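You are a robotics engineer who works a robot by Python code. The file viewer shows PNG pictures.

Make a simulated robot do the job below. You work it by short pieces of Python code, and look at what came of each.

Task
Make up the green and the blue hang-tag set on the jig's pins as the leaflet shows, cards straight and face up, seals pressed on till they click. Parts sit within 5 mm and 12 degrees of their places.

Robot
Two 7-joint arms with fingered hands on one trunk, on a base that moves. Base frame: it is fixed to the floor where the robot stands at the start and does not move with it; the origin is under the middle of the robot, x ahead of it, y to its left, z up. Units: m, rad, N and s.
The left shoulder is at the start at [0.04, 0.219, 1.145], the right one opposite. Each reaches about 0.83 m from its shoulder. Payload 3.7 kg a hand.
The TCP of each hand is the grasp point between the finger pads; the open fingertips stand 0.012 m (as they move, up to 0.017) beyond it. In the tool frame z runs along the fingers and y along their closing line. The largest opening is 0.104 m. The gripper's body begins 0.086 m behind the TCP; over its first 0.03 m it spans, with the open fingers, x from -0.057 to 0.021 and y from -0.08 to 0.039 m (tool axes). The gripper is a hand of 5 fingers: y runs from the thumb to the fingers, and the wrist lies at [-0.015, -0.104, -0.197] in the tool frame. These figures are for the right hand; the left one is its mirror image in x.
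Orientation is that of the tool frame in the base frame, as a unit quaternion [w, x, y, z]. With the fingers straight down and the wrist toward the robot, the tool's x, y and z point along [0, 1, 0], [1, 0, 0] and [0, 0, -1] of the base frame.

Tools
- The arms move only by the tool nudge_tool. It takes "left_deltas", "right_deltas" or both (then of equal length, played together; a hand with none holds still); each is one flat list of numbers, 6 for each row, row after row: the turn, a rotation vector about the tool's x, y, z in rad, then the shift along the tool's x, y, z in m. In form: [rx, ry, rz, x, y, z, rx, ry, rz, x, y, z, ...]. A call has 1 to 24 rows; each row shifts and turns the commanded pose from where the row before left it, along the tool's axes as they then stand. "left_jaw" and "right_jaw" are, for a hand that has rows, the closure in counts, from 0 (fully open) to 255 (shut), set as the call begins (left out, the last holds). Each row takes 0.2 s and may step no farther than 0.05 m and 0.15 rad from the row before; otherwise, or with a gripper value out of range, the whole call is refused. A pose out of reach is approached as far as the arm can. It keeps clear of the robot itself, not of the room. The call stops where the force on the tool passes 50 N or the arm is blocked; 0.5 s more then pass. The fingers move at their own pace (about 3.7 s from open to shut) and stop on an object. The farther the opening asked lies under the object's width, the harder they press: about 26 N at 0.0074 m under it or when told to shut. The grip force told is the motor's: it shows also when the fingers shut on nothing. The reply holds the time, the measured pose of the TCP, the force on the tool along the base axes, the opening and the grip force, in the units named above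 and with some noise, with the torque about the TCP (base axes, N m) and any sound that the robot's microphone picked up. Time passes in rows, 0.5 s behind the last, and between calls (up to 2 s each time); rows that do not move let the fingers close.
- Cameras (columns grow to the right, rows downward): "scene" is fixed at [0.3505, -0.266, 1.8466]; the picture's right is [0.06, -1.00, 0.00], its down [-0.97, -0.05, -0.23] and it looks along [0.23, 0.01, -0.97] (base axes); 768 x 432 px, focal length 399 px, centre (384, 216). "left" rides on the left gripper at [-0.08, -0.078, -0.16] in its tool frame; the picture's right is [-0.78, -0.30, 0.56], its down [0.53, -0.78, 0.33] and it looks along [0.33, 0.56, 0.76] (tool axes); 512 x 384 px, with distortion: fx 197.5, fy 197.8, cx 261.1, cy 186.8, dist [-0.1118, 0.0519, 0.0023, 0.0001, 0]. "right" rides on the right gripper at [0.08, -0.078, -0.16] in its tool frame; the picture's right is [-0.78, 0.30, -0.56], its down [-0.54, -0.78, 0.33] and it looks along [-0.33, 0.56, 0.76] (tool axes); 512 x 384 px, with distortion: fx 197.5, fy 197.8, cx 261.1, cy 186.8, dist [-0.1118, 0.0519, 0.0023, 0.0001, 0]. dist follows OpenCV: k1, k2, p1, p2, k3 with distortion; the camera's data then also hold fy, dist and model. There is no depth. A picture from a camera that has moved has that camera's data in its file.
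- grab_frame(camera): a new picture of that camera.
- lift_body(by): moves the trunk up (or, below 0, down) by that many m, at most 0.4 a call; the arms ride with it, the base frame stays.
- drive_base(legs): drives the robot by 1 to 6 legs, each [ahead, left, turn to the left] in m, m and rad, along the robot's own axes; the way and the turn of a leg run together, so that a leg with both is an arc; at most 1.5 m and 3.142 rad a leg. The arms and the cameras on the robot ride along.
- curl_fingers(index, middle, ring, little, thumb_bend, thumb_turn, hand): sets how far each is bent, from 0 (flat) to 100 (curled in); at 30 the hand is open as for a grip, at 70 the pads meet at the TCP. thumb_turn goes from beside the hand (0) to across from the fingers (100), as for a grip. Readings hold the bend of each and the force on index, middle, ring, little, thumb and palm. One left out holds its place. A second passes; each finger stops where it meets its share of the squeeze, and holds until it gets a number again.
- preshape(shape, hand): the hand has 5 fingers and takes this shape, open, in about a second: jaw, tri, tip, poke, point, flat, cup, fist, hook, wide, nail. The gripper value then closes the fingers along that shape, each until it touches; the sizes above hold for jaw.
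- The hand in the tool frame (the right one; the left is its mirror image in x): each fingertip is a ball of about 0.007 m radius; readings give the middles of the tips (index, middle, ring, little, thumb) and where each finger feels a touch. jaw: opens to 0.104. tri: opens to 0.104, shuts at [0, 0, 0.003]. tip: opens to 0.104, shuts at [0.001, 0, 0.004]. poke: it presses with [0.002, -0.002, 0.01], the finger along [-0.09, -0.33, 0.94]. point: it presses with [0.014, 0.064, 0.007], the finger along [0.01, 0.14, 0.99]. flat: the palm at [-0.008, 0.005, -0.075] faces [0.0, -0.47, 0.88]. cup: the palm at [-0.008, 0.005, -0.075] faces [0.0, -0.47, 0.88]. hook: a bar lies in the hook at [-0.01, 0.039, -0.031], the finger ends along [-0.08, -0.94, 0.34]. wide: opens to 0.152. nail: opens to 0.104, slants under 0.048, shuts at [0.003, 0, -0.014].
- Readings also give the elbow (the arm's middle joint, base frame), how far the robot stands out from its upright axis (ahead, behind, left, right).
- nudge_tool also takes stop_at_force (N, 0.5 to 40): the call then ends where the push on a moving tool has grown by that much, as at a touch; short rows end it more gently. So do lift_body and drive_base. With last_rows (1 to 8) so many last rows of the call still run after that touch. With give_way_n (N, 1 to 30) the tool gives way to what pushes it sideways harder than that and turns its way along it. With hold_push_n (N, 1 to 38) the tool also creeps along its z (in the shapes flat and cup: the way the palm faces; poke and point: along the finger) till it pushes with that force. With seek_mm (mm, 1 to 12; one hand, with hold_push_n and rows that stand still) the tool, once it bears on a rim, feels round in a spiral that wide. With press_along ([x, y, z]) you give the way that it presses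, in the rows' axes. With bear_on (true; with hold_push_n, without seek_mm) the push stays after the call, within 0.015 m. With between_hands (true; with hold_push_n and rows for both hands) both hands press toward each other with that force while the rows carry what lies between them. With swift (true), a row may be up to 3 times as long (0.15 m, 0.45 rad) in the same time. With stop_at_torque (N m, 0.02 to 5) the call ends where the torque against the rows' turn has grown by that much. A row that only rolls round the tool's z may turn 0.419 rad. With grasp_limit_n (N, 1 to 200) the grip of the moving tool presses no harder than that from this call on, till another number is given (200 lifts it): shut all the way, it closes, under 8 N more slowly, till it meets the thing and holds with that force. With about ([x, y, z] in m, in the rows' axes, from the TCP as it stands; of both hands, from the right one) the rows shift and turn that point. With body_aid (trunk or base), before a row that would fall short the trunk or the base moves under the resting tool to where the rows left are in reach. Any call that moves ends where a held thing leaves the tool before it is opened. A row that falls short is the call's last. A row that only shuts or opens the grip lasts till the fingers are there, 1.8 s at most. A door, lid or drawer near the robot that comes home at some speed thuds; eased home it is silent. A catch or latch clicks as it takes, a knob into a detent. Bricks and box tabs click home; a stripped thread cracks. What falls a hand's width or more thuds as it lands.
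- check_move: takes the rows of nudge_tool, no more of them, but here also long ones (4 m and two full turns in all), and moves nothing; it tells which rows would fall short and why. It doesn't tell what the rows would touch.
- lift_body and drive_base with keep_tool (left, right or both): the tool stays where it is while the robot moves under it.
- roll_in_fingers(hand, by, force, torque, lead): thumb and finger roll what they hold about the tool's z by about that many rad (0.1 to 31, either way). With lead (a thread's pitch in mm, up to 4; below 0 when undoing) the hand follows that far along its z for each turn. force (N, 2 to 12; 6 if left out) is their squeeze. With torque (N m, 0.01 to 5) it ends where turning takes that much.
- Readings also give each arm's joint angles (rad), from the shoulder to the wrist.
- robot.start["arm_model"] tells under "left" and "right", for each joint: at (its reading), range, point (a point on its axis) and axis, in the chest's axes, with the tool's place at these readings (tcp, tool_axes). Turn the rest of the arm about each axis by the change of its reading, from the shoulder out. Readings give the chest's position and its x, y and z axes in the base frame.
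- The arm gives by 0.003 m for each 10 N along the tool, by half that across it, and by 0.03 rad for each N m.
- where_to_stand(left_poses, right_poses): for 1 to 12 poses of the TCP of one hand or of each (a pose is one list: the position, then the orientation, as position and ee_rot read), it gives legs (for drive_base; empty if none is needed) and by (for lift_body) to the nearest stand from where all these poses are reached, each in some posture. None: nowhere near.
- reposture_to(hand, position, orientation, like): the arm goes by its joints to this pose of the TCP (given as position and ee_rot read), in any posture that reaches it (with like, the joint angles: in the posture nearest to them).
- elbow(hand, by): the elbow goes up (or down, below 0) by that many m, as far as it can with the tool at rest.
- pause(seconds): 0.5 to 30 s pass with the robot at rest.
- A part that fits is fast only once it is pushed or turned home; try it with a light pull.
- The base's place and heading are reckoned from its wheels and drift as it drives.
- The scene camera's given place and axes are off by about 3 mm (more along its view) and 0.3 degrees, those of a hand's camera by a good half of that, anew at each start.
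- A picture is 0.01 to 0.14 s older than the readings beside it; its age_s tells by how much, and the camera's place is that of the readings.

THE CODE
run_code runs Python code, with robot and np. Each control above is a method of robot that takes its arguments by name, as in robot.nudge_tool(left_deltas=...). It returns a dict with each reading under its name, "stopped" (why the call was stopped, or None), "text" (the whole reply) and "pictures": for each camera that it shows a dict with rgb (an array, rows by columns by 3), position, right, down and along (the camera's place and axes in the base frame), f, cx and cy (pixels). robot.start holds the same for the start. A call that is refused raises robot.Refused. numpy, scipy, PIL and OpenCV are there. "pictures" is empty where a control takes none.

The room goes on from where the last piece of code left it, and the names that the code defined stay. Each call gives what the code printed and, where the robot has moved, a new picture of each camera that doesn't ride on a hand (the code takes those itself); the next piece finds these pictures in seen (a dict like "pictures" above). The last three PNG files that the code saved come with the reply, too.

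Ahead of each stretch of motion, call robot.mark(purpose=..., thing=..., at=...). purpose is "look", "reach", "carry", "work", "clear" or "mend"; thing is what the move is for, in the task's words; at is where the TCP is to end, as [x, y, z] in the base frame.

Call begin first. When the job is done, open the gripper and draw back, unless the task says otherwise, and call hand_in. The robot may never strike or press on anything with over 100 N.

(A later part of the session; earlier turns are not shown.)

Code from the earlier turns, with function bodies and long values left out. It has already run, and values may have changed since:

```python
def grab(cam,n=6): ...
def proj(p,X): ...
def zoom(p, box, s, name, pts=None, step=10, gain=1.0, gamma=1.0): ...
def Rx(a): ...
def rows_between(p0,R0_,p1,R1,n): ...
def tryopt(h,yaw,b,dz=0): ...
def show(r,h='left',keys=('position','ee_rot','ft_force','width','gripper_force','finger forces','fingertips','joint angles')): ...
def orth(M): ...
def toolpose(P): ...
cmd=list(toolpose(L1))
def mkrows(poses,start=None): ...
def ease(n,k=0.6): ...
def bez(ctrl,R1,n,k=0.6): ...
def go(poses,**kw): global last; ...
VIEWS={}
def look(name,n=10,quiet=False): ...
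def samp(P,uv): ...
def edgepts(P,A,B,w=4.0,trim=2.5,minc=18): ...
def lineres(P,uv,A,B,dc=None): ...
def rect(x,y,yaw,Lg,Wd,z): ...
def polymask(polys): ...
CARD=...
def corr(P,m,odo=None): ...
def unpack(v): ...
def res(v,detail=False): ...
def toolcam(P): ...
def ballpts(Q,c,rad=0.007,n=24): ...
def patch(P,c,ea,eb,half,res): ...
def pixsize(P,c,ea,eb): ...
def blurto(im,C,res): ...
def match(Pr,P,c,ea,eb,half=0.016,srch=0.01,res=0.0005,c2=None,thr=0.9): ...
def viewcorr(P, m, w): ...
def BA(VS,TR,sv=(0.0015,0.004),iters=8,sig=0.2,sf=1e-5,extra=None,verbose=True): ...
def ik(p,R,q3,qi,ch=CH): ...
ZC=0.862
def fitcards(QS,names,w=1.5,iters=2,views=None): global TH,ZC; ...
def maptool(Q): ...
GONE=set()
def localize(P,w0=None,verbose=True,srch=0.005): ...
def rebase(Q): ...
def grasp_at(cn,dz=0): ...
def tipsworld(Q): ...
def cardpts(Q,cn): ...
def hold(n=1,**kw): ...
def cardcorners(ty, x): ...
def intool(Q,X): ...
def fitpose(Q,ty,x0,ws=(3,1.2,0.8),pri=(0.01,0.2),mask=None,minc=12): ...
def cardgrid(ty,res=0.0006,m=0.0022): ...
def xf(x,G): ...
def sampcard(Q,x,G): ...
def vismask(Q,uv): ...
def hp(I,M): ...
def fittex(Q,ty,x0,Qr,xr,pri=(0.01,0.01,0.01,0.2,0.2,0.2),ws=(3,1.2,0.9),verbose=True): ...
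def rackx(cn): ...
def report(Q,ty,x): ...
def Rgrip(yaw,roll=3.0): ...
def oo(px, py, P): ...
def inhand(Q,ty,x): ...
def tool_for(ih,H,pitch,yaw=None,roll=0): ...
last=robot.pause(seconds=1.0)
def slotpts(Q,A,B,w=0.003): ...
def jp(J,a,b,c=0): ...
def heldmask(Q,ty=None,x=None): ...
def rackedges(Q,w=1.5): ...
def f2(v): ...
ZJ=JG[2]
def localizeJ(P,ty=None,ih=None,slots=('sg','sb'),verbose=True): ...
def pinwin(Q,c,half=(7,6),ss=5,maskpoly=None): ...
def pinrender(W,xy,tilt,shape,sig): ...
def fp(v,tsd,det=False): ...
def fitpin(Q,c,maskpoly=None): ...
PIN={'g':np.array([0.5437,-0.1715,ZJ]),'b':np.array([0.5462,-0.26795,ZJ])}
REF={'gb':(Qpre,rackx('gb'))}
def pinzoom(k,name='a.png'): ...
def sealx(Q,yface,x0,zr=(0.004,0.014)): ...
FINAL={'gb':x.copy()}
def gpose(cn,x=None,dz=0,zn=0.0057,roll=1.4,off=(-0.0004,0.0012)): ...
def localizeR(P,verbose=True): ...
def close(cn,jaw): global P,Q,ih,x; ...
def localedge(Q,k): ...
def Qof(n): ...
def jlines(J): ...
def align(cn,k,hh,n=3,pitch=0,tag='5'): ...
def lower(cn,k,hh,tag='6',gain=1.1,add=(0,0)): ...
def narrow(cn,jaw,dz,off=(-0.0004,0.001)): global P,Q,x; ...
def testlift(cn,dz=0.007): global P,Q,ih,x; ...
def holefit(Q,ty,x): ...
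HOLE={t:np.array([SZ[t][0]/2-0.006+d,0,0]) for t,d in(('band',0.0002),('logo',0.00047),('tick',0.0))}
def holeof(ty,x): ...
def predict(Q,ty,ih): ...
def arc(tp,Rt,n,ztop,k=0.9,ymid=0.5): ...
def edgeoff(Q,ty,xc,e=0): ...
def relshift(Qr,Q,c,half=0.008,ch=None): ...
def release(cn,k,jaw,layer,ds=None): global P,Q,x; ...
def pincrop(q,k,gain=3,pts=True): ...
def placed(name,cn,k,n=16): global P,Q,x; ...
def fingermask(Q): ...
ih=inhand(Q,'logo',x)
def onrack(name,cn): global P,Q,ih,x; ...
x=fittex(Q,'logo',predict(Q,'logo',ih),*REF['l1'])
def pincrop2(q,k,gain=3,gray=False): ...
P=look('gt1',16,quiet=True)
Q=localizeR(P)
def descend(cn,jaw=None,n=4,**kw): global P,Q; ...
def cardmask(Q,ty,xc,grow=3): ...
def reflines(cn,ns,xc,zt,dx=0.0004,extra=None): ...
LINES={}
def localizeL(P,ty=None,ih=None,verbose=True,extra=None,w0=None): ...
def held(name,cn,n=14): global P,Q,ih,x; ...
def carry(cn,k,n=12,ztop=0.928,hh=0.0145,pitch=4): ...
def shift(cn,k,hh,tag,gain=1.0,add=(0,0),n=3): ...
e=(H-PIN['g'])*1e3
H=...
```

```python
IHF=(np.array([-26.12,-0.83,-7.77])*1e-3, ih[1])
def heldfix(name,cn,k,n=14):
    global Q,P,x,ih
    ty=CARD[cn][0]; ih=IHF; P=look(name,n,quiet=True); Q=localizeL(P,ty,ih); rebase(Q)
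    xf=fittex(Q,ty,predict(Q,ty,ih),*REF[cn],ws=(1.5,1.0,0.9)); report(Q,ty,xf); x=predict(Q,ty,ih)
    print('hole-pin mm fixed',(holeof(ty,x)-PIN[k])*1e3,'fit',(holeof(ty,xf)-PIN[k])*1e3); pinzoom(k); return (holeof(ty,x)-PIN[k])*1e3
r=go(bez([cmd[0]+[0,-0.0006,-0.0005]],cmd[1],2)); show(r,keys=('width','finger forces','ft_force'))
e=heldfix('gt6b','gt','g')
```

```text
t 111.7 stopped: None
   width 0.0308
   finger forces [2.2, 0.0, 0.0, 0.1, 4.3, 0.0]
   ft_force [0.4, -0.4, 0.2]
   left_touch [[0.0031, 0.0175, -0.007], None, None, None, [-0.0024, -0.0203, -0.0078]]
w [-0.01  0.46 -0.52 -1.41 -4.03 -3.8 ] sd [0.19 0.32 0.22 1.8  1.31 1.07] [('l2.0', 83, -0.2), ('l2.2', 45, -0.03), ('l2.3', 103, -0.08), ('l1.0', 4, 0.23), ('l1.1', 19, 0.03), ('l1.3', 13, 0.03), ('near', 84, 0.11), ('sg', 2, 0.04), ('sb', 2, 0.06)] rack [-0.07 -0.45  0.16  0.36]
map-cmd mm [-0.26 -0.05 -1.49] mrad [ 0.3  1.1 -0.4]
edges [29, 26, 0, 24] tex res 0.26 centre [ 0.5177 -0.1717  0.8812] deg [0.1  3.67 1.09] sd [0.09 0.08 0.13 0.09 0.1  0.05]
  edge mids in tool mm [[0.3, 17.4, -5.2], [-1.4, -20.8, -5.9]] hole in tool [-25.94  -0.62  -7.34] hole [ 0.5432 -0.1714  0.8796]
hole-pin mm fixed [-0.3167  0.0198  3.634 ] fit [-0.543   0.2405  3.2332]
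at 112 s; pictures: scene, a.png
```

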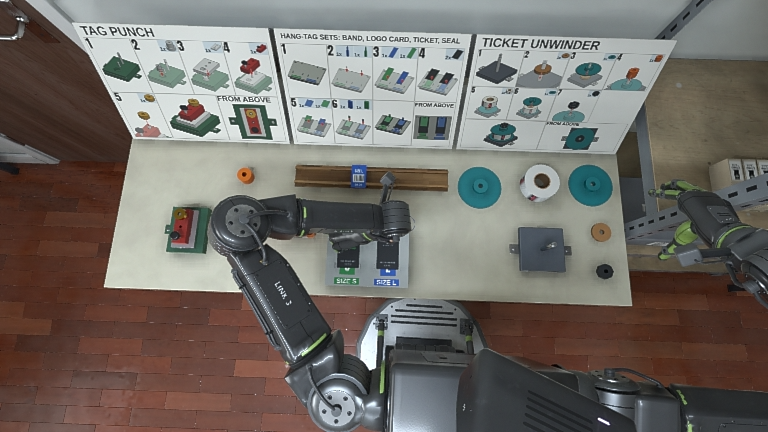

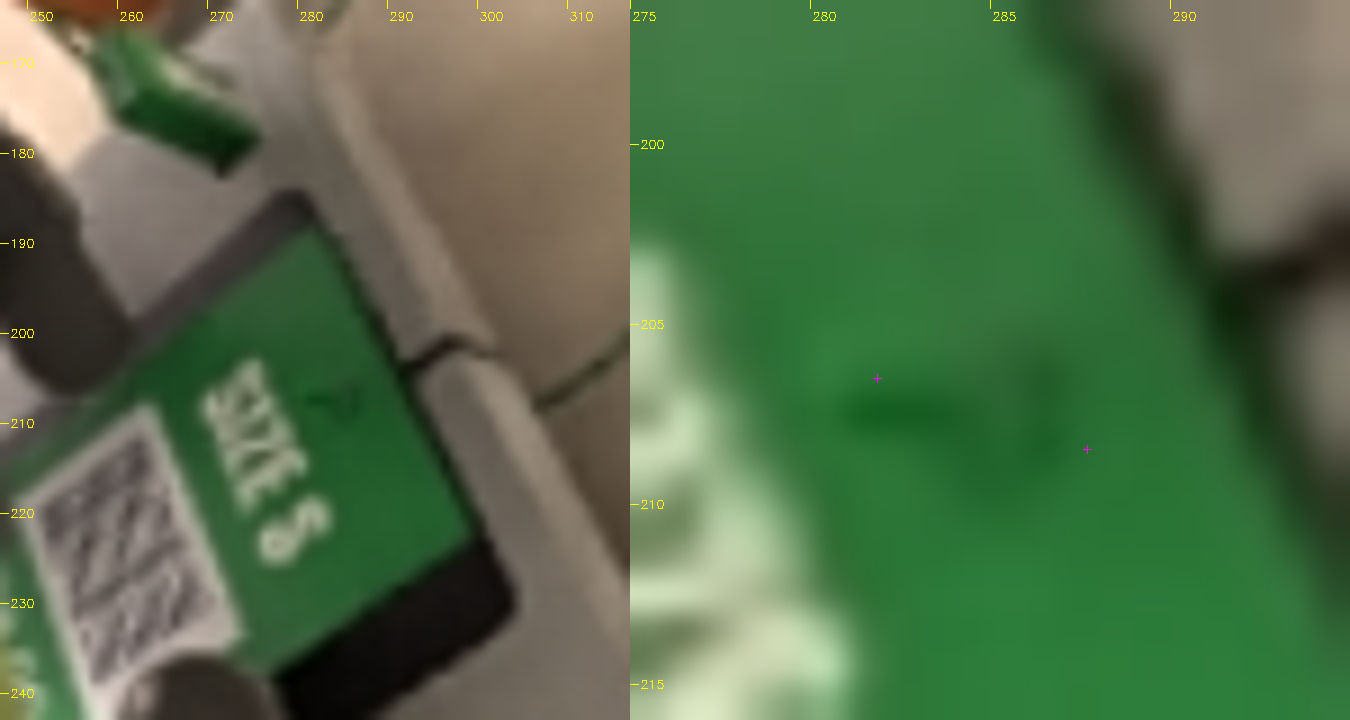

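```python
def release(cn,k,jaw,layer):
    global P,Q,x
    ty=CARD[cn][0]; x0=x.copy()
    r=hold(1,left_jaw=jaw); show(r,keys=('width','finger forces','fingertips','ft_force'))
    x0[2]=ZJ+0.00075*layer; x0[3:5]=0; FINAL[cn]=x0
    P=look(cn+'7',16,quiet=True); Q=localizeL(P); rebase(Q)
    x=fittex(Q,ty,x0,*REF[cn],ws=(1.5,1,0.9)); report(Q,ty,x); print('hole-pin mm',(holeof(ty,x)-PIN[k])*1e3); pinzoom(k); FINAL[cn]=x.copy()
    zoom(P,(220,140,370,300),7,'c.png',gain=1.5)
robot.mark(purpose='clear',thing='green ticket',at=[float(v) for v in cmd[0]])
release('gt','g',158,3)
```

```text
t 113.0 stopped: None
   width 0.0392
   finger forces [0.0, 0.0, 0.0, 0.1, 0.1, 0.0]
   fingertips [[-0.003, 0.0261, -0.0124], [0.0092, -0.0046, -0.0474], [0.0247, -0.0074, -0.0569], [0.0367, -0.0071, -0.0631], [-0.0016, -0.0283, -0.0148]]
   ft_force [-0.6, 0.7, -0.4]
   left_mean force [0.17, 0.12, 0.11]
   right_mean force [-0.12, 0.05, 0.01]
w [-0.08  0.53 -0.49 -1.93 -4.74 -3.97] sd [0.2  0.32 0.22 1.79 1.32 1.04] [('l2.0', 85, -0.18), ('l2.2', 45, -0.04), ('l2.3', 103, -0.08), ('l1.0', 4, 0.18), ('l1.1', 19, -0.04), ('l1.3', 13, 0.02), ('near', 72, -0.15), ('sg', 2, -0.01), ('sb', 2, 0.01)] rack [-0.14 -0.49  0.13  0.37]
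map-cmd mm [-0.24  0.21  0.31] mrad [-0.5 -0.8 -0.2]
edges [23, 25, 0, 39] tex res 0.29 centre [ 0.5168 -0.1726  0.8777] deg [ 0.17 -0.03  2.12] sd [0.09 0.08 0.14 0.09 0.09 0.05]
  edge mids in tool mm [[0.9, 16.2, -1.3], [-1.6, -21.9, -2.1]] hole in tool [-25.59  -1.24  -5.1 ] hole [ 0.5422 -0.1717  0.8777]
hole-pin mm [-1.4501 -0.1208  1.3854]
at 113 s; pictures: scene, a.png, c.png
```

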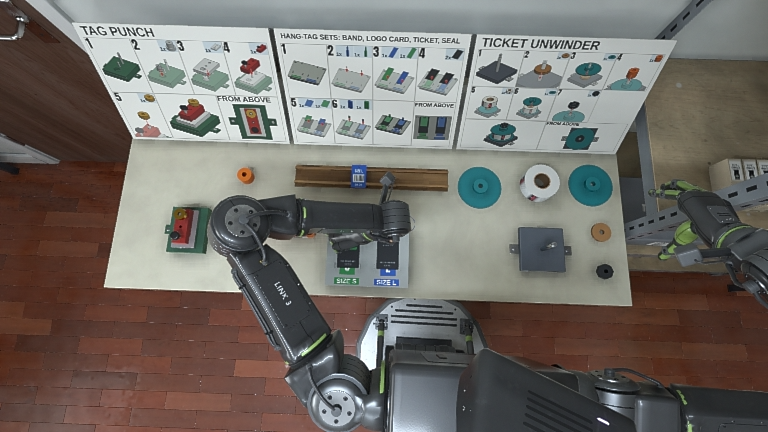

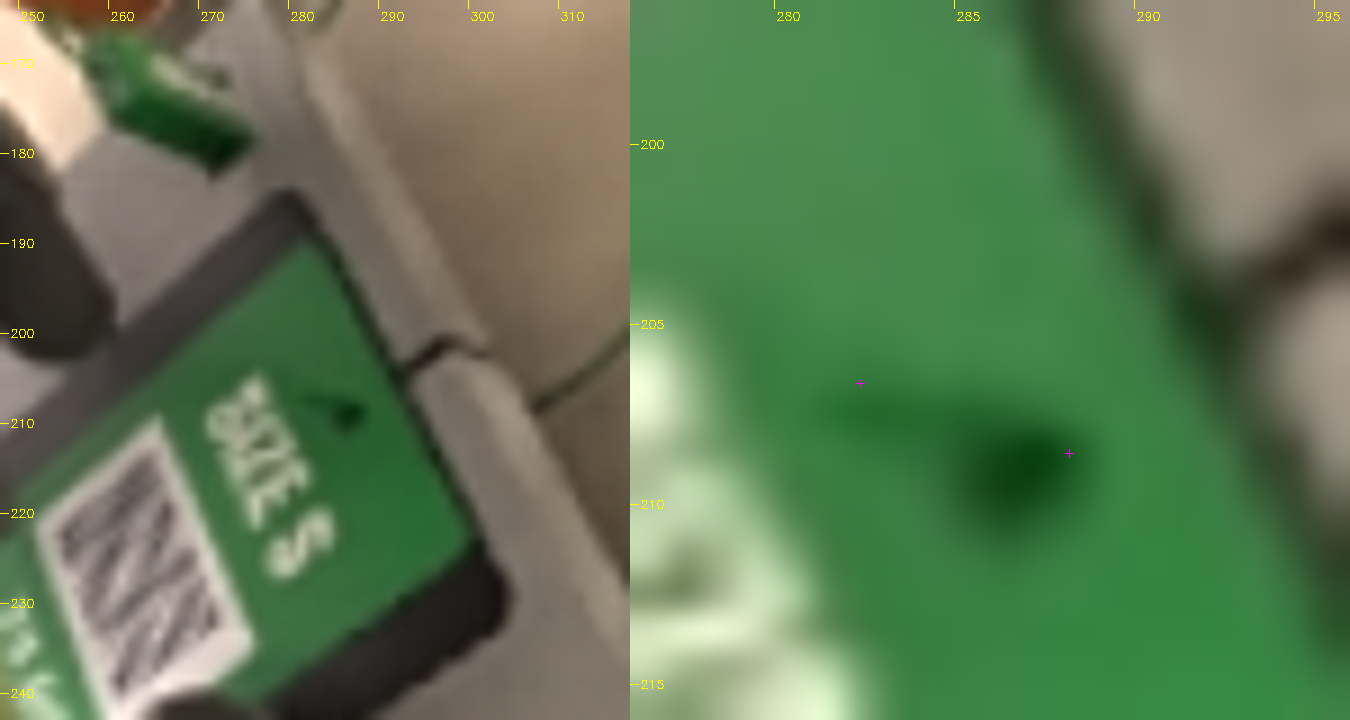

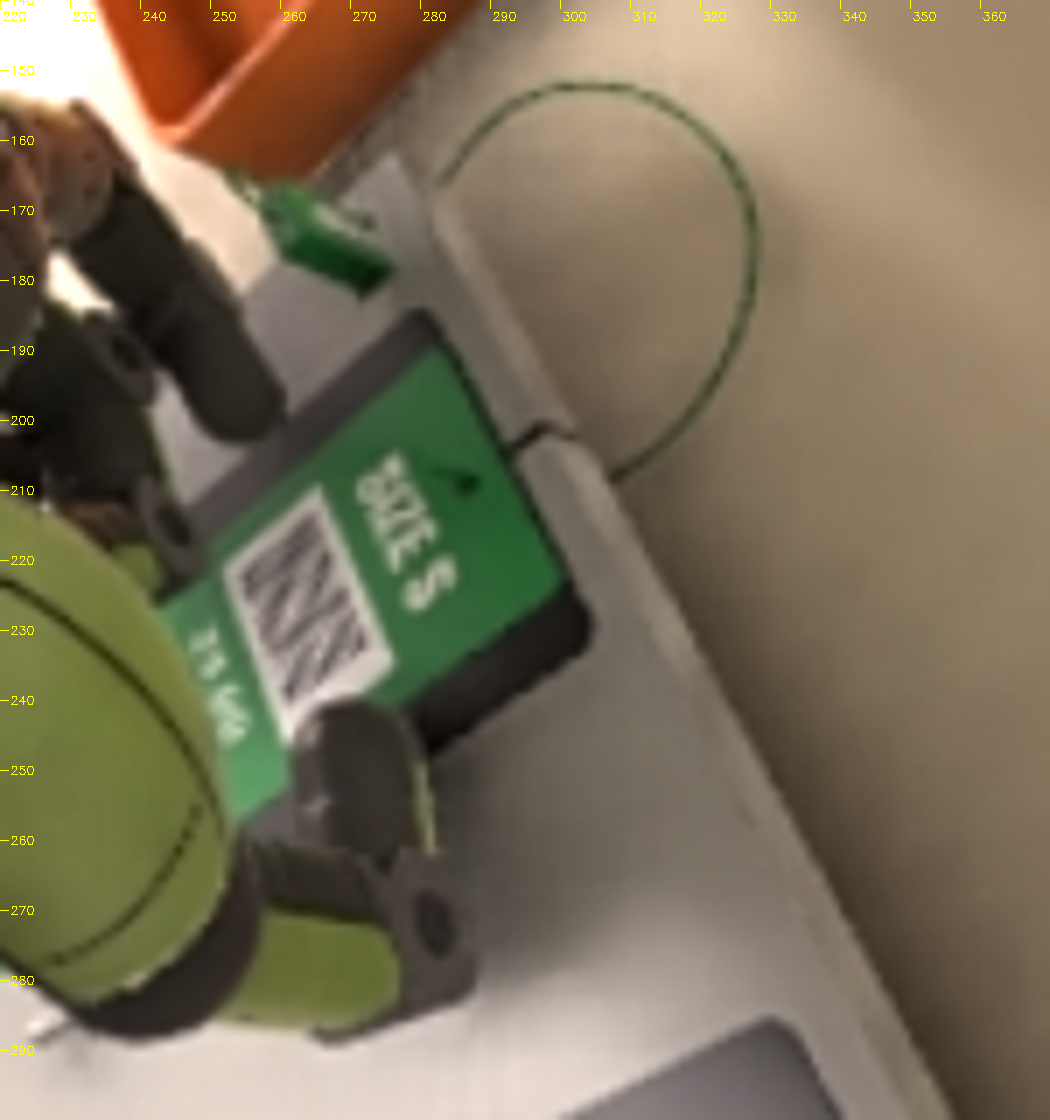

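```python
FINAL['gt']=np.array([0.5175,-0.1730,0.8786,0,0,np.radians(2.12)])
tp,Rt=gpose('bt',dz=0.011,off=(-0.0004,0.0008)); tp=tp+[-0.0005,0,0.001]
robot.mark(purpose='reach',thing='blue ticket',at=[float(v) for v in gpose('bt')[0]])
p0,R0_=cmd[0].copy(),cmd[1]
pre=[(p0+[0,-0.0005,0.004],R0_),(p0+[0,-0.001,0.015],R0_)]
cmd[0]=pre[-1][0]; mid=arc(tp+[0,0,0.005],Rt,11,0.928,k=0.5,ymid=0.8); cmd[0]=p0
poses=pre+mid+[(tp,Rt)]
for p_,_ in poses: print(np.round(p_,4))
assert all(p_[2]>0.903 for p_,_ in poses if 0.524<p_[0]<0.57)
c=robot.check_move(left_deltas=mkrows(poses))['text']; print(c.split('\n')[0]); assert c.startswith('every')
r=go(poses); show(r,keys=('width','finger forces','fingertips'))
P=look('bt1',16,quiet=True); Q=localizeR(P); rebase(Q); report(Q,'tick',rackx('bt'))
print('holefit',holefit(Q,'tick',rackx('bt')))
zoom(P,(190,120,390,320),5,'a.png',gain=1.2,pts=proj(Q,np.vstack([cardcorners('tick',rackx('bt')),[holeof('tick',rackx('bt'))]])))
S=grab('scene',12); VIEWS['S_bt1']=S; zoom(S,(310,200,430,300),9,'b.png')
```

```text
[ 0.5163 -0.1702  0.8801]
[ 0.5163 -0.1707  0.8911]
[ 0.5189 -0.171   0.9027]
[ 0.5298 -0.1721  0.9145]
[ 0.5476 -0.1738  0.9224]
[ 0.5691 -0.1757  0.9268]
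[ 0.5924 -0.1775  0.9281]
[ 0.6162 -0.1792  0.9266]
[ 0.639  -0.1806  0.9217]
[ 0.6591 -0.1816  0.9128]
[ 0.6734 -0.1823  0.8996]
[ 0.68   -0.1825  0.8849]
[ 0.6813 -0.1826  0.8729]
[ 0.6813 -0.1826  0.8679]
every row is in reach
t 116.3 stopped: None
   width 0.0392
   finger forces [0.0, 0.0, 0.0, 0.0, 0.0, 0.0]
   fingertips [[-0.003, 0.0261, -0.0124], [0.0081, -0.004, -0.0463], [0.0252, -0.0075, -0.0546], [0.0356, -0.0081, -0.0618], [-0.0016, -0.0283, -0.0148]]
w [ 1.44  0.54 -0.34 -3.29 -0.88 -0.78] sd [0.23 0.13 0.2  1.15 1.42 0.79] lm 8 edges [ 0.08 -0.55  0.28]
map-cmd mm [ 0.81 -0.68  0.49] mrad [5.1 6.  1.7]
  edge mids in tool mm [[-0.2, 18.8, 7.3], [-0.1, -19.4, 6.2]] hole in tool [-25.64  -0.45   6.63] hole [ 0.7077 -0.1827  0.8616]
holefit (array([ 0.2 , -0.53,  1.89]), array([-28., -35., -48.]))
at 116 s; pictures: scene, a.png, b.png
```

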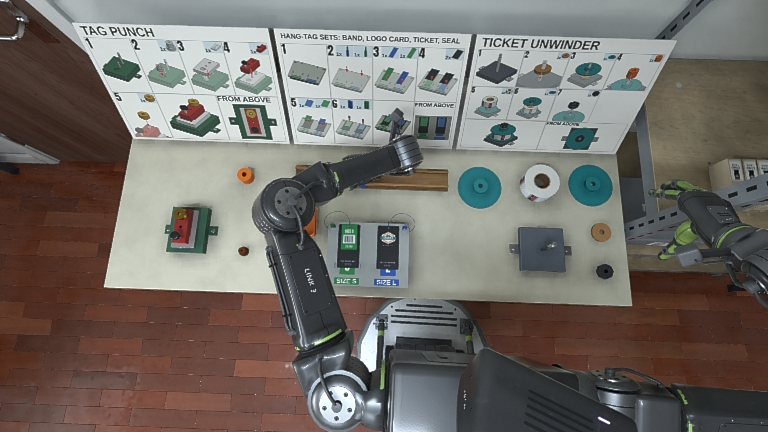

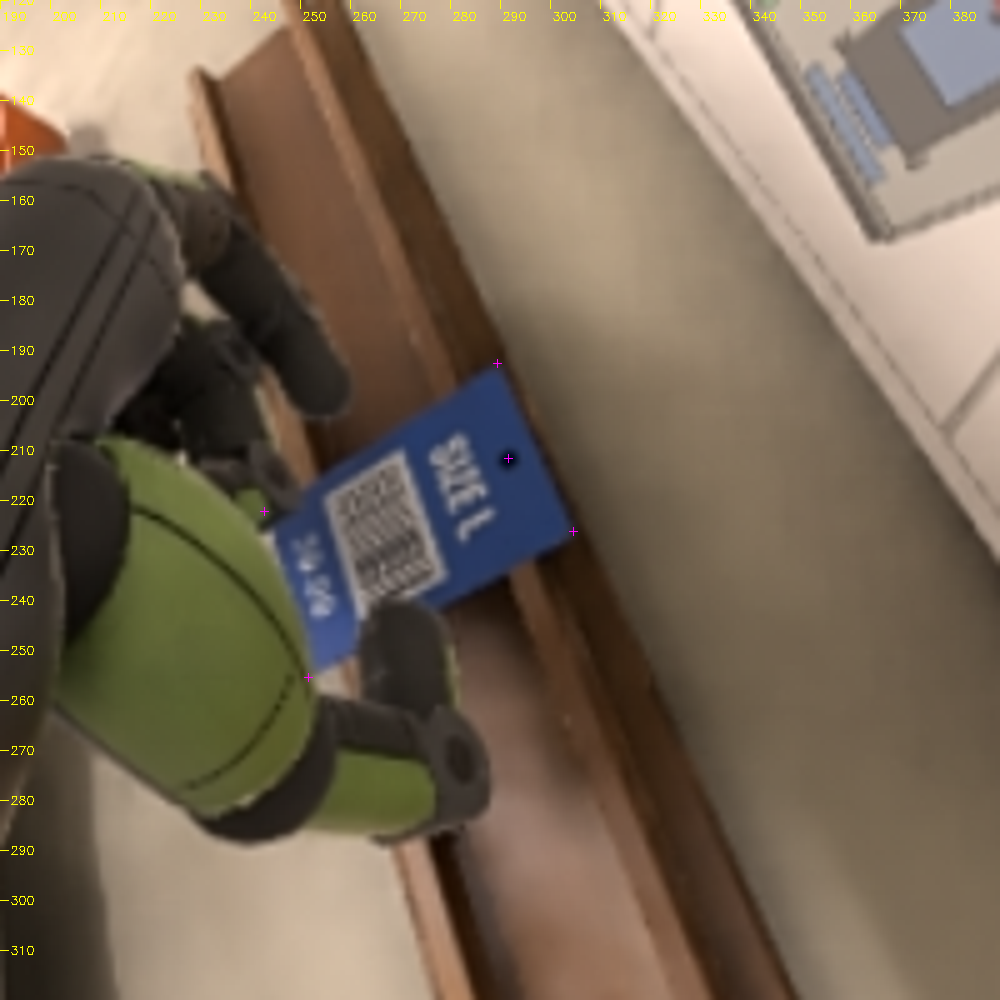

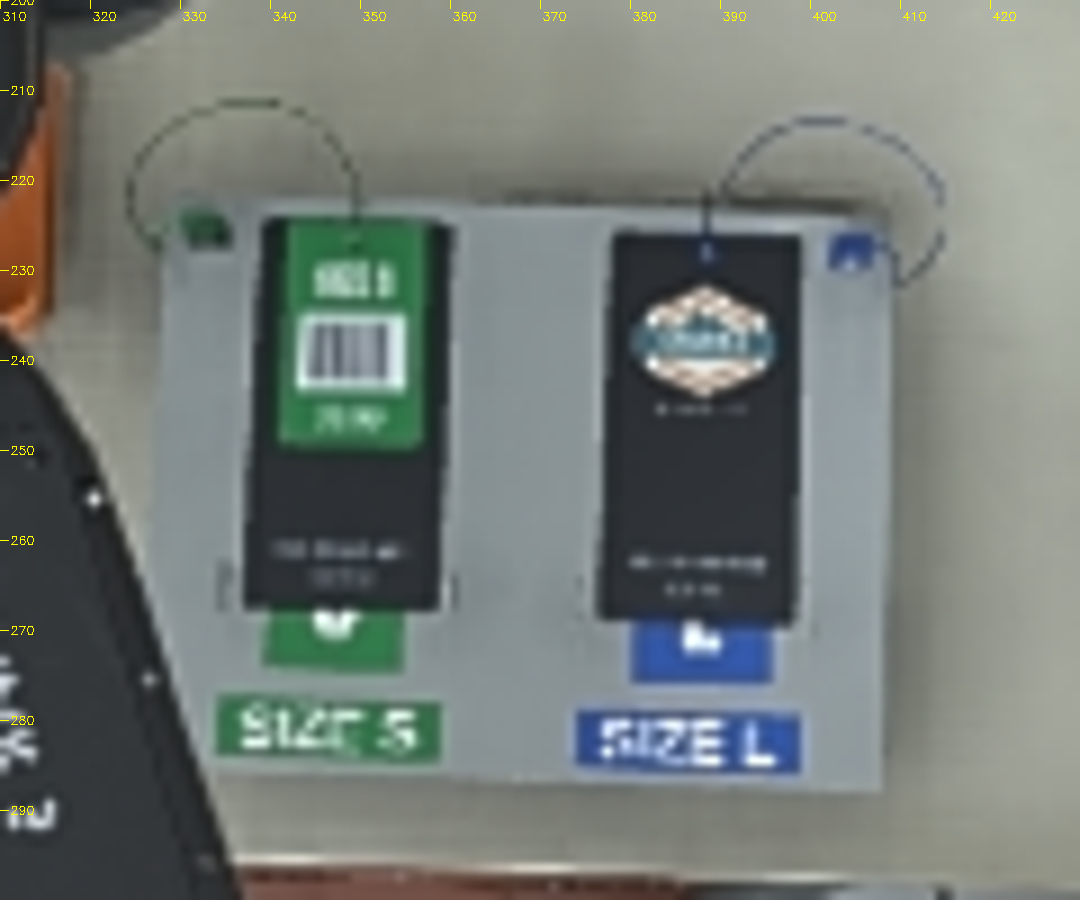

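```python
print(descend('bt',dz=0.0003,off=(-0.0004,0.0014)))
print(holefit(Q,'tick',rackx('bt')),[edgeoff(Q,'tick',rackx('bt'),e) for e in (0,1,3)])
zoom(P,(210,140,380,300),6,'a.png',gain=1.4)
```

```text
t 117.4 stopped: None
   width 0.0392
   finger forces [0.1, 0.1, 0.0, 0.0, 0.0, 0.1]
   fingertips [[-0.003, 0.0261, -0.0124], [0.0081, -0.004, -0.0463], [0.0252, -0.0075, -0.0546], [0.0356, -0.0081, -0.0618], [-0.0016, -0.0283, -0.0148]]
w [ 1.37  1.35  1.46 -2.93  0.05 -0.49] sd [0.22 0.13 0.18 1.12 1.42 0.86] lm 6 edges [-0.04 -0.46  0.3 ]
map-cmd mm [-0.17 -0.6   0.42] mrad [-2.1 -0.1  4. ]
  edge mids in tool mm [[-0.7, 18.4, -4.6], [-0.5, -19.8, -5.4]] hole in tool [-26.08  -0.89  -5.  ] hole [ 0.7077 -0.1827  0.8616]
[-0.0002 -0.0006  0.0004]
(array([ 0.36, -0.47,  2.1 ]), array([  6.,  -9., -28.])) [(38, 0.14), (45, -0.54), (48, -0.27)]
at 117 s; pictures: scene, a.png
```

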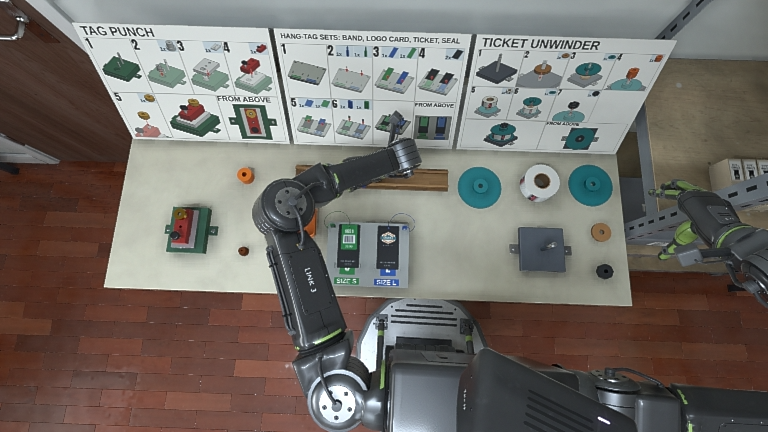

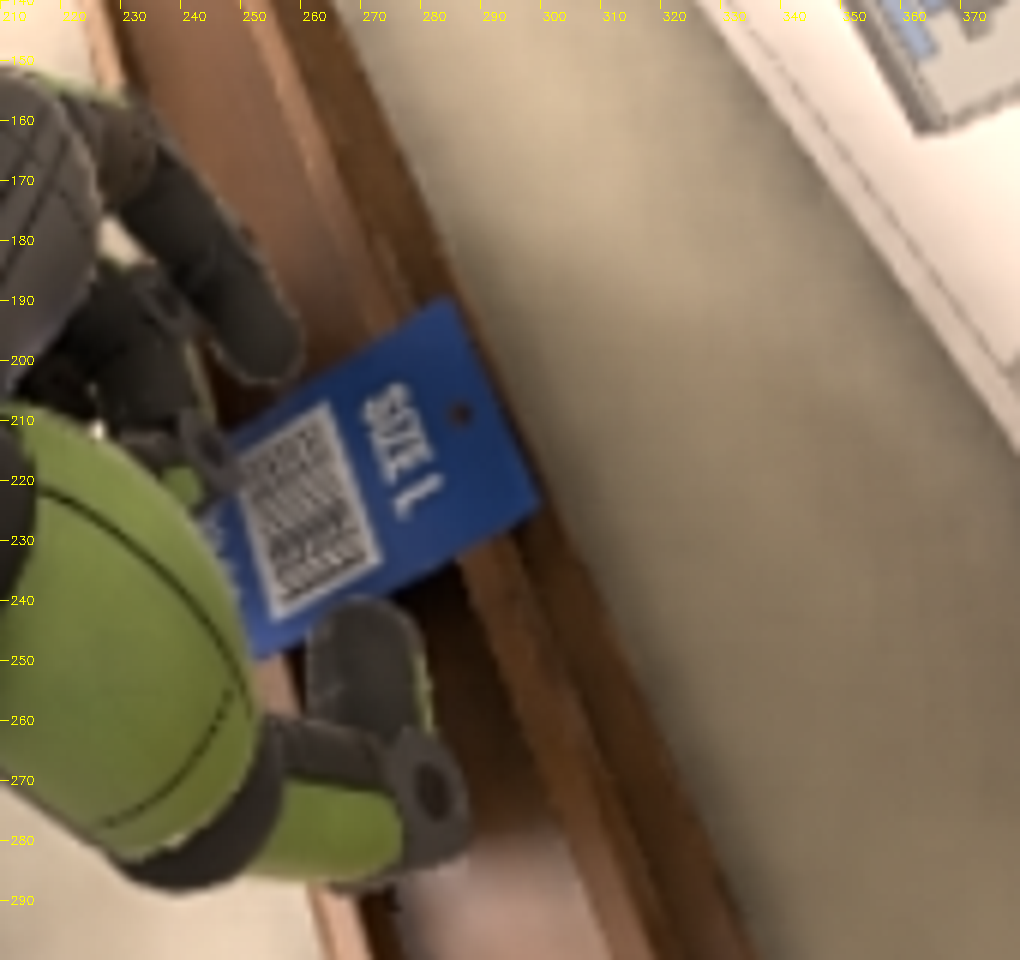

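```python
HOLE['tick']=np.array([0.0253,-0.0003,0]); GONE.add('bt')
p1=cmd[0]+[0,0,-0.0008]
r=go([(p1,cmd[1])]*3,left_jaw=183,grasp_limit_n=3); show(r,keys=('width','finger forces','fingertips','ft_force'))
x=rackx('bt'); onrack('bt3','bt')
f=last['left_finger forces']
if f[0]>0.8 and f[4]>0.8 and abs(x[2]-ZC)<0.0012:
    robot.mark(purpose='carry',thing='blue ticket',at=[float(v) for v in tool_for(ih,PIN['b']+[0,0,0.003],3)[0]])
    print(testlift('bt'))
zoom(P,(210,140,380,300),6,'a.png',gain=1.4)
```

```text
t 118.8 stopped: None
   width 0.0309
   finger forces [4.2, 0.1, 0.0, 0.0, 4.4, 0.0]
   fingertips [[-0.0021, 0.021, -0.0135], [0.0091, -0.0043, -0.0528], [0.0248, -0.0053, -0.0599], [0.0363, -0.0065, -0.0658], [-0.0024, -0.024, -0.0153]]
   ft_force [-0.5, -0.7, 2.6]
   left_mean force [-0.15, -0.56, 1.63]
   left_touch [[-0.0002, 0.0183, -0.0079], None, None, None, [-0.0033, -0.019, -0.0092]]
   right_mean force [0.32, 0.6, -0.19]
w [ 0.94  1.08  0.64 -3.59 -3.93 -0.24] sd [0.25 0.13 0.23 1.18 1.98 0.85] lm 7 edges []
map-cmd mm [ 0.1  -0.51 -0.62] mrad [-1.7 -4.5 -0.3]
edges [39, 26, 0, 26] tex res 0.20 centre [ 0.6828 -0.1844  0.862 ] deg [-0.27 -0.06  1.52] sd [0.06 0.07 0.13 0.1  0.11 0.05]
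  edge mids in tool mm [[-1.2, 17.9, -6.3], [-1.0, -20.4, -7.3]] hole in tool [-26.37  -1.7   -6.75] hole [ 0.7081 -0.1841  0.8621]
t 119.7 stopped: None
   width 0.03
   finger forces [3.8, 0.0, 0.0, 0.0, 3.2, 0.0]
   fingertips [[-0.0021, 0.021, -0.0135], [0.0091, -0.0043, -0.0528], [0.0248, -0.0053, -0.0599], [0.0371, -0.0076, -0.0663], [-0.0024, -0.024, -0.0153]]
   left_touch [[0.0004, 0.0182, -0.0079], None, None, None, [-0.0044, -0.0202, -0.009]]
w [-0.04  0.82 -0.77 -4.16 -2.58  1.1 ] sd [0.26 0.14 0.24 1.22 2.02 0.87] lm 7 edges []
map-cmd mm [-0.05  0.67 -1.46] mrad [ 0.   1.8 -0.2]
edges [39, 26, 0, 26] tex res 0.15 centre [ 0.6826 -0.1838  0.8669] deg [ 0.94 -0.41  1.36] sd [0.06 0.07 0.13 0.1  0.11 0.05]
  edge mids in tool mm [[-1.1, 17.8, -6.1], [-0.8, -20.5, -6.2]] hole in tool [-26.22  -1.85  -6.29] hole [ 0.7079 -0.1835  0.8671]
True
at 120 s; pictures: scene, a.png
```

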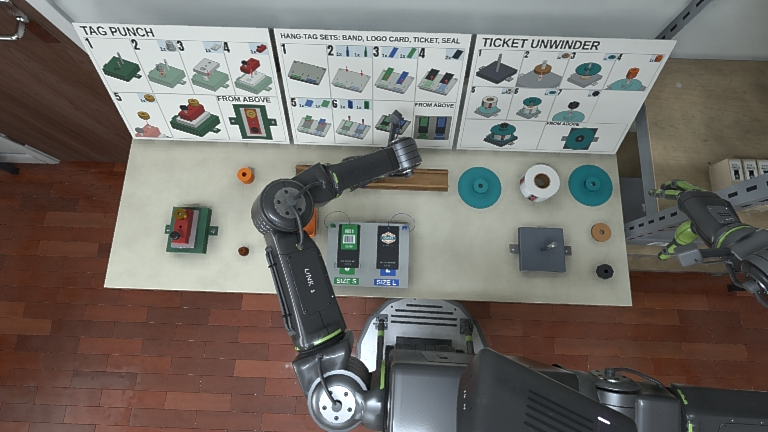

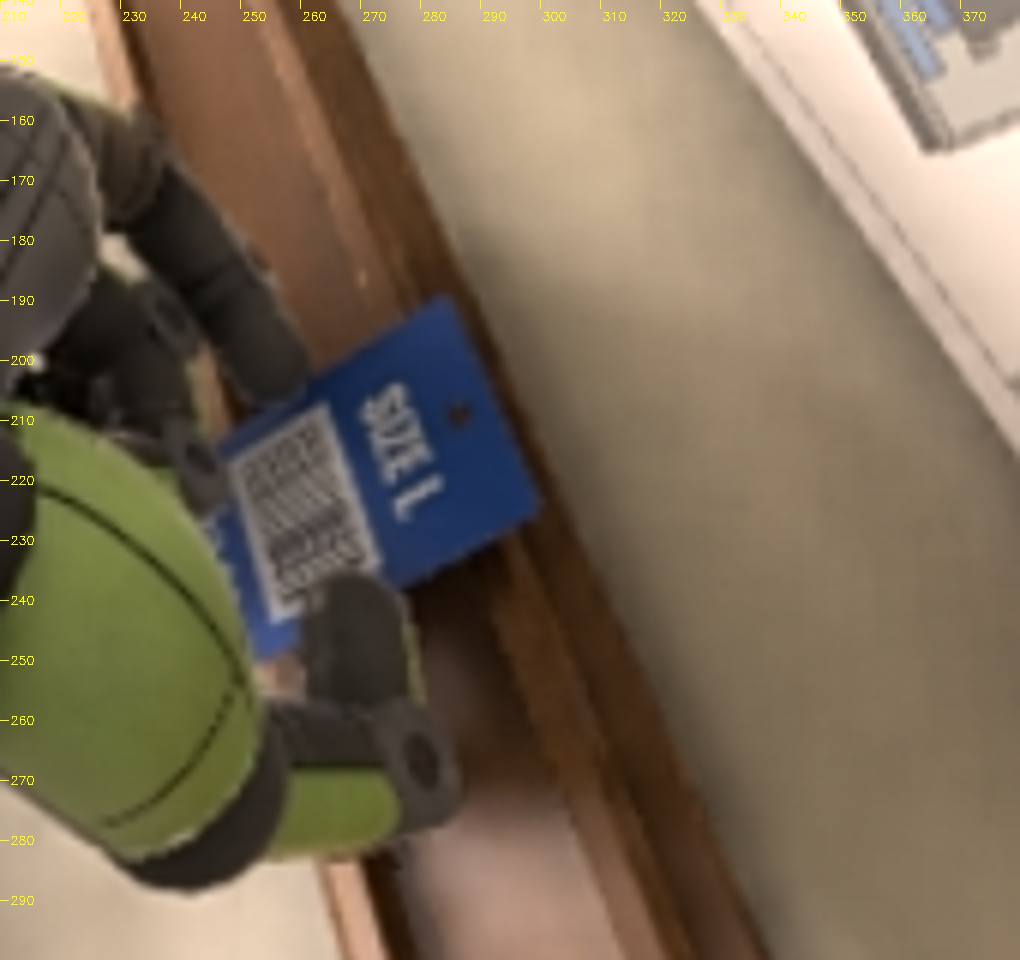

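```python
ih0=ih
H=carry('bt','b',hh=0.0135,ztop=0.93)
print(holefit(Q,'tick',x))
zoom(P,(220,130,400,320),6,'b.png',gain=1.5,pts=proj(Q,cardcorners('tick',x)))
```

```text
[ 0.6812 -0.1828  0.8699][ 0.6782 -0.1854  0.8842][ 0.6697 -0.1921  0.9003][ 0.6549 -0.2029  0.9139][ 0.6354 -0.2158  0.9232][ 0.6132 -0.229   0.9286][ 0.59   -0.2413  0.9304][ 0.567  -0.2517  0.9291][ 0.5461 -0.2597  0.9245][ 0.5294 -0.2649  0.916 ][ 0.5205 -0.267   0.9045][ 0.5189 -0.2673  0.8955][ 0.5189 -0.2673  0.889 ][ 0.5189 -0.2673  0.8855]every row is in reach
t 123.0 stopped: None
   width 0.029
   finger forces [3.6, 0.0, 0.1, 0.0, 3.1, 0.1]
   joint angles [1.859, 0.356, -2.086, 2.042, -1.408, 1.733, 0.007]
   left_touch [[-0.0002, 0.0162, -0.0081], None, None, None, [-0.0048, -0.0213, -0.0091]]
w [-0.54 -0.39 -0.46 -1.28  0.33 -1.94] sd [0.45 0.3  0.55 2.13 2.46 2.43] [('l2.0', 43, -0.0), ('l2.1', 26, -0.06), ('l1.1', 25, -0.16), ('l1.3', 29, -0.08), ('near', 26, -0.28), ('sb', 2, -0.26)] rack []
map-cmd mm [-0.5   0.93  1.51] mrad [-1.2  1.  -7.1]
edges [40, 20, 0, 27] tex res 0.20 centre [ 0.5199 -0.2697  0.8932] deg [-0.06  0.92  0.58] sd [0.08 0.07 0.13 0.09 0.11 0.05]
  edge mids in tool mm [[-1.2, 15.8, -6.2], [-0.6, -22.4, -6.3]] hole in tool [-26.14  -4.    -7.74] hole [ 0.5452 -0.2697  0.8928]
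hole-pin mm [-0.4196 -1.3995 16.4304]
(array([ 0.33, -0.46,  2.07]), array([  5.,  -5., -21.]))
at 123 s; pictures: scene, a.png, b.png
```

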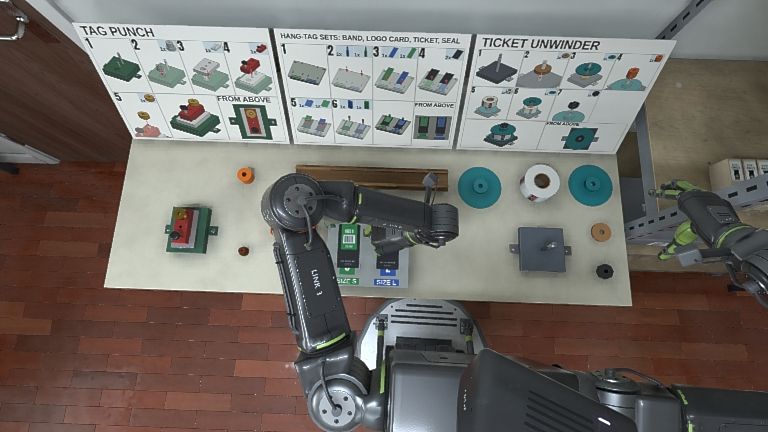

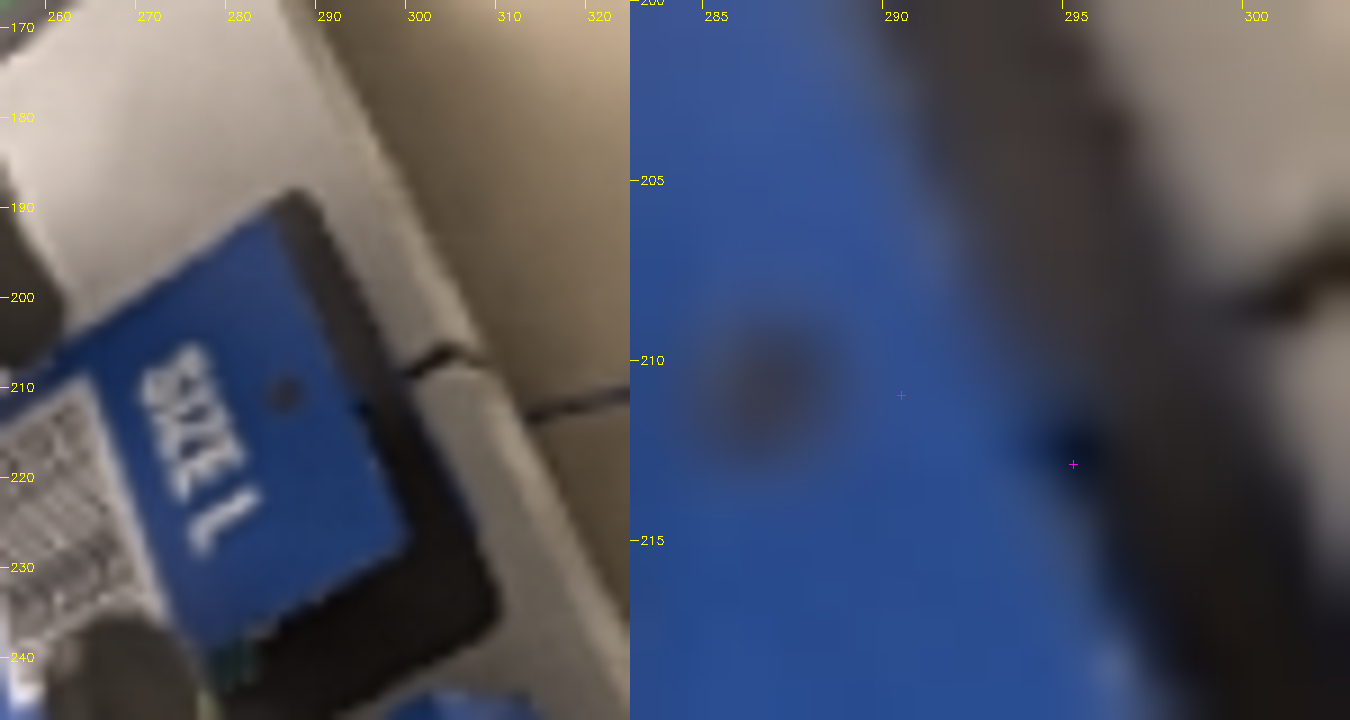

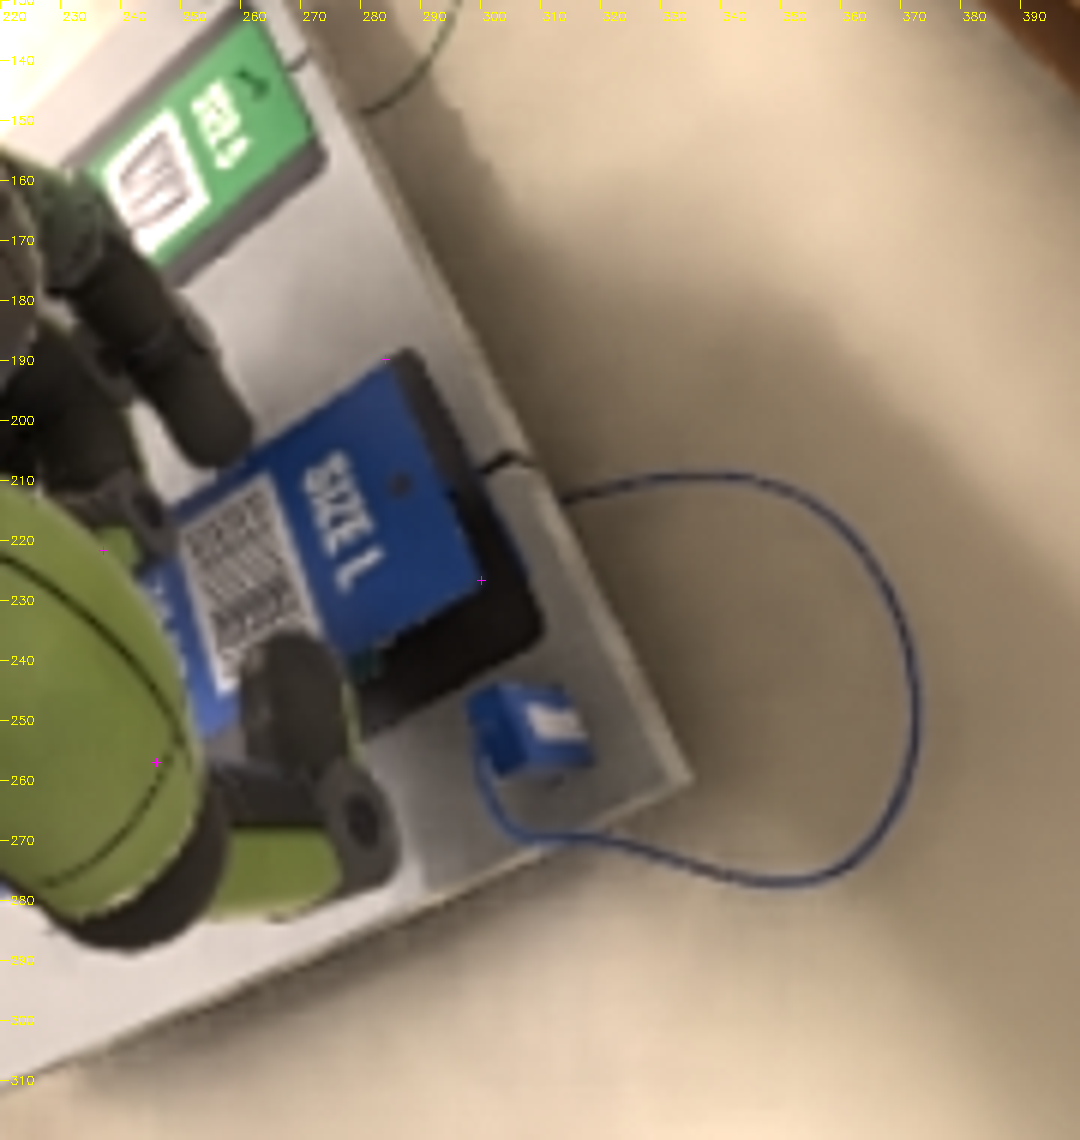

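```python
A,B=LINES[('l2',3)]; print(A,B); d=(B-A)/np.linalg.norm(B-A)
LINES[('l2',33)]=(B-d*0.011,B); LINES[('l2',34)]=(B-d*0.034,B-d*0.016)
Q=localizeL(P,'tick',ih); rebase(Q); x=predict(Q,'tick',ih); print((holeof('tick',x)-PIN['b'])*1e3)
tp,Rt=tool_for(ih,PIN['b']+[0,0,0.0122],4)
poses=bez([tp+[0,0,0.0035]],Rt,2,k=0.5)+[(tp+[0,0,0.0012],Rt),(tp,Rt)]
r=go(poses); show(r,keys=('width','finger forces','fingertips'))
H=held('bt5','bt'); print('hole-pin mm',(H-PIN['b'])*1e3); pinzoom('b')
```

```text
[ 0.4438 -0.2442  0.8778] [ 0.5489 -0.2414  0.8778]
w [-0.54 -0.39 -0.46 -1.28  0.33 -1.94] sd [0.45 0.3  0.55 2.13 2.46 2.43] [('l2.0', 43, -0.0), ('l2.1', 26, -0.06), ('l1.1', 25, -0.16), ('l1.3', 29, -0.08), ('near', 26, -0.28), ('sb', 2, -0.26)] rack []
map-cmd mm [0. 0. 0.] mrad [0. 0. 0.]
[-0.4196 -1.3995 16.4304]
t 124.1 stopped: None
   width 0.029
   finger forces [3.6, 0.0, 0.0, 0.0, 3.1, 0.0]
   fingertips [[-0.0018, 0.0198, -0.0136], [0.0088, -0.0041, -0.0493], [0.0248, -0.0069, -0.0561], [0.0356, -0.008, -0.0629], [-0.0024, -0.024, -0.0153]]
   left_touch [[0.0001, 0.0166, -0.0079], None, None, None, [-0.0056, -0.0212, -0.0093]]
w [-0.45 -0.35  0.36 -0.94  0.86 -2.31] sd [0.44 0.29 0.55 2.11 2.45 2.41] [('l2.0', 43, -0.0), ('l2.1', 26, -0.04), ('l1.1', 26, -0.21), ('l1.3', 22, -0.1), ('near', 24, -0.25), ('sb', 2, -0.21)] rack []
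map-cmd mm [-1.17 -0.21  0.56] mrad [ 1.2 -0.2 -0.6]
edges [40, 20, 0, 27] tex res 0.20 centre [ 0.5194 -0.269   0.8911] deg [0.09 3.7  1.36] sd [0.09 0.07 0.13 0.09 0.11 0.05]
  edge mids in tool mm [[-1.4, 15.7, -6.5], [-0.7, -22.5, -6.6]] hole in tool [-26.29  -4.17  -8.16] hole [ 0.5446 -0.2687  0.8895]
hole-pin mm [-0.9592 -0.4015 13.1664]
at 124 s; pictures: scene, a.png
```

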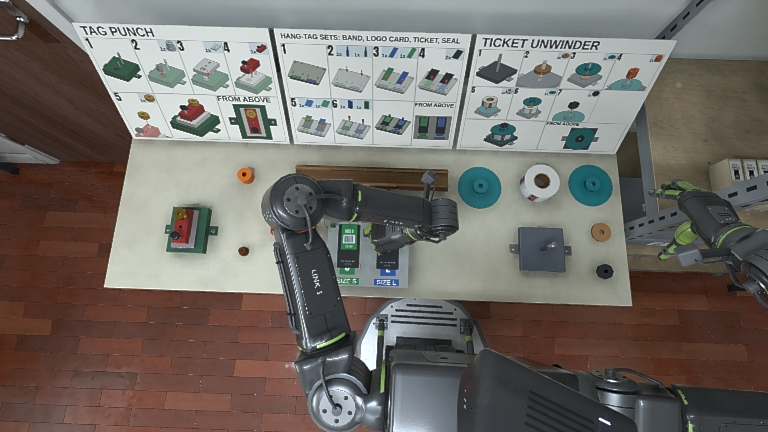

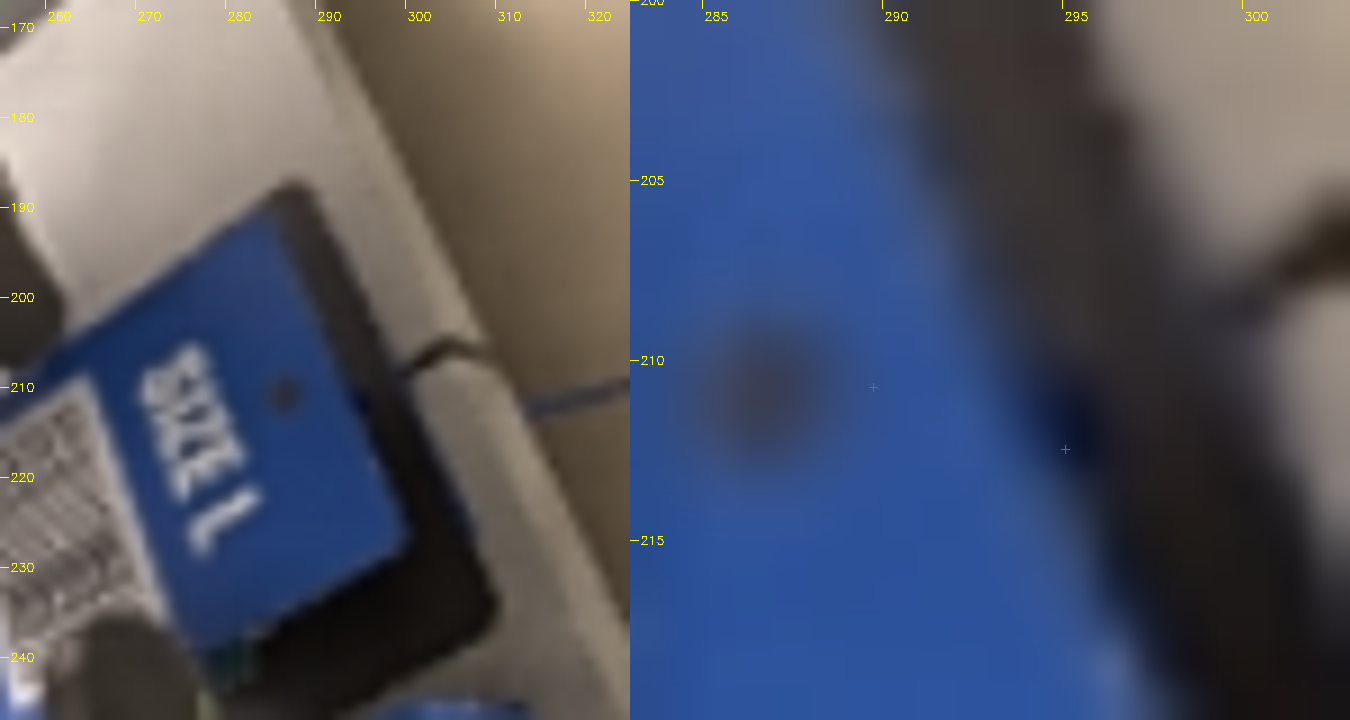

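```python
LINES.pop(('l2',33)); LINES.pop(('l2',34))
IHF=(np.array([-26.14,-4.0,-7.74])*1e-3, ih[1]); ih=IHF; x=predict(Q,'tick',ih)
def shiftfix(cn,k,d,tag,n=3):
    p0=cmd[0].copy(); d=np.array(d)*1e-3; lat=np.hypot(d[0],d[1])>0
    r=go([(p0+[d[0],d[1],d[2]*t],cmd[1]) for t in np.linspace(0.4/n if lat else 1/n,1,n)]); show(r,keys=('width','finger forces','ft_force'))
    return heldfix(cn+tag,cn,k)
e=(holeof('tick',x)-PIN['b'])*1e3; print(e)
e=shiftfix('bt','b',[0.95,0.2,7.0-e[2]],'6',4)
```

```text
[-1.1712 -0.2369 12.7683]
t 125.1 stopped: None
   width 0.029
   finger forces [3.6, 0.0, 0.0, 0.0, 3.1, 0.1]
   ft_force [0.6, 0.5, 0.2]
   left_touch [[0.0004, 0.0161, -0.008], None, None, None, [-0.005, -0.0216, -0.0086]]
w [ 0.29  0.81  0.71  0.06 -0.03 -2.46] sd [0.97 0.29 0.56 2.17 2.43 2.71] [('l2.1', 20, -0.04), ('l1.1', 22, -0.24), ('l1.3', 20, -0.12), ('near', 25, -0.19), ('sb', 2, -0.21)] rack []
map-cmd mm [1.35 0.36 1.1 ] mrad [-0.9 -1.4  0.6]
edges [38, 23, 0, 23] tex res 0.20 centre [ 0.5216 -0.2683  0.8863] deg [0.35 3.33 1.21] sd [0.09 0.07 0.13 0.1  0.11 0.05]
  edge mids in tool mm [[-1.4, 15.8, -6.4], [-0.6, -22.4, -6.3]] hole in tool [-26.23  -4.15  -8.13] hole [ 0.5469 -0.2681  0.8849]
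hole-pin mm fixed [1.1273 0.3448 8.1453] fit [1.2688 0.1946 8.5204]
at 125 s; pictures: scene, a.png
```

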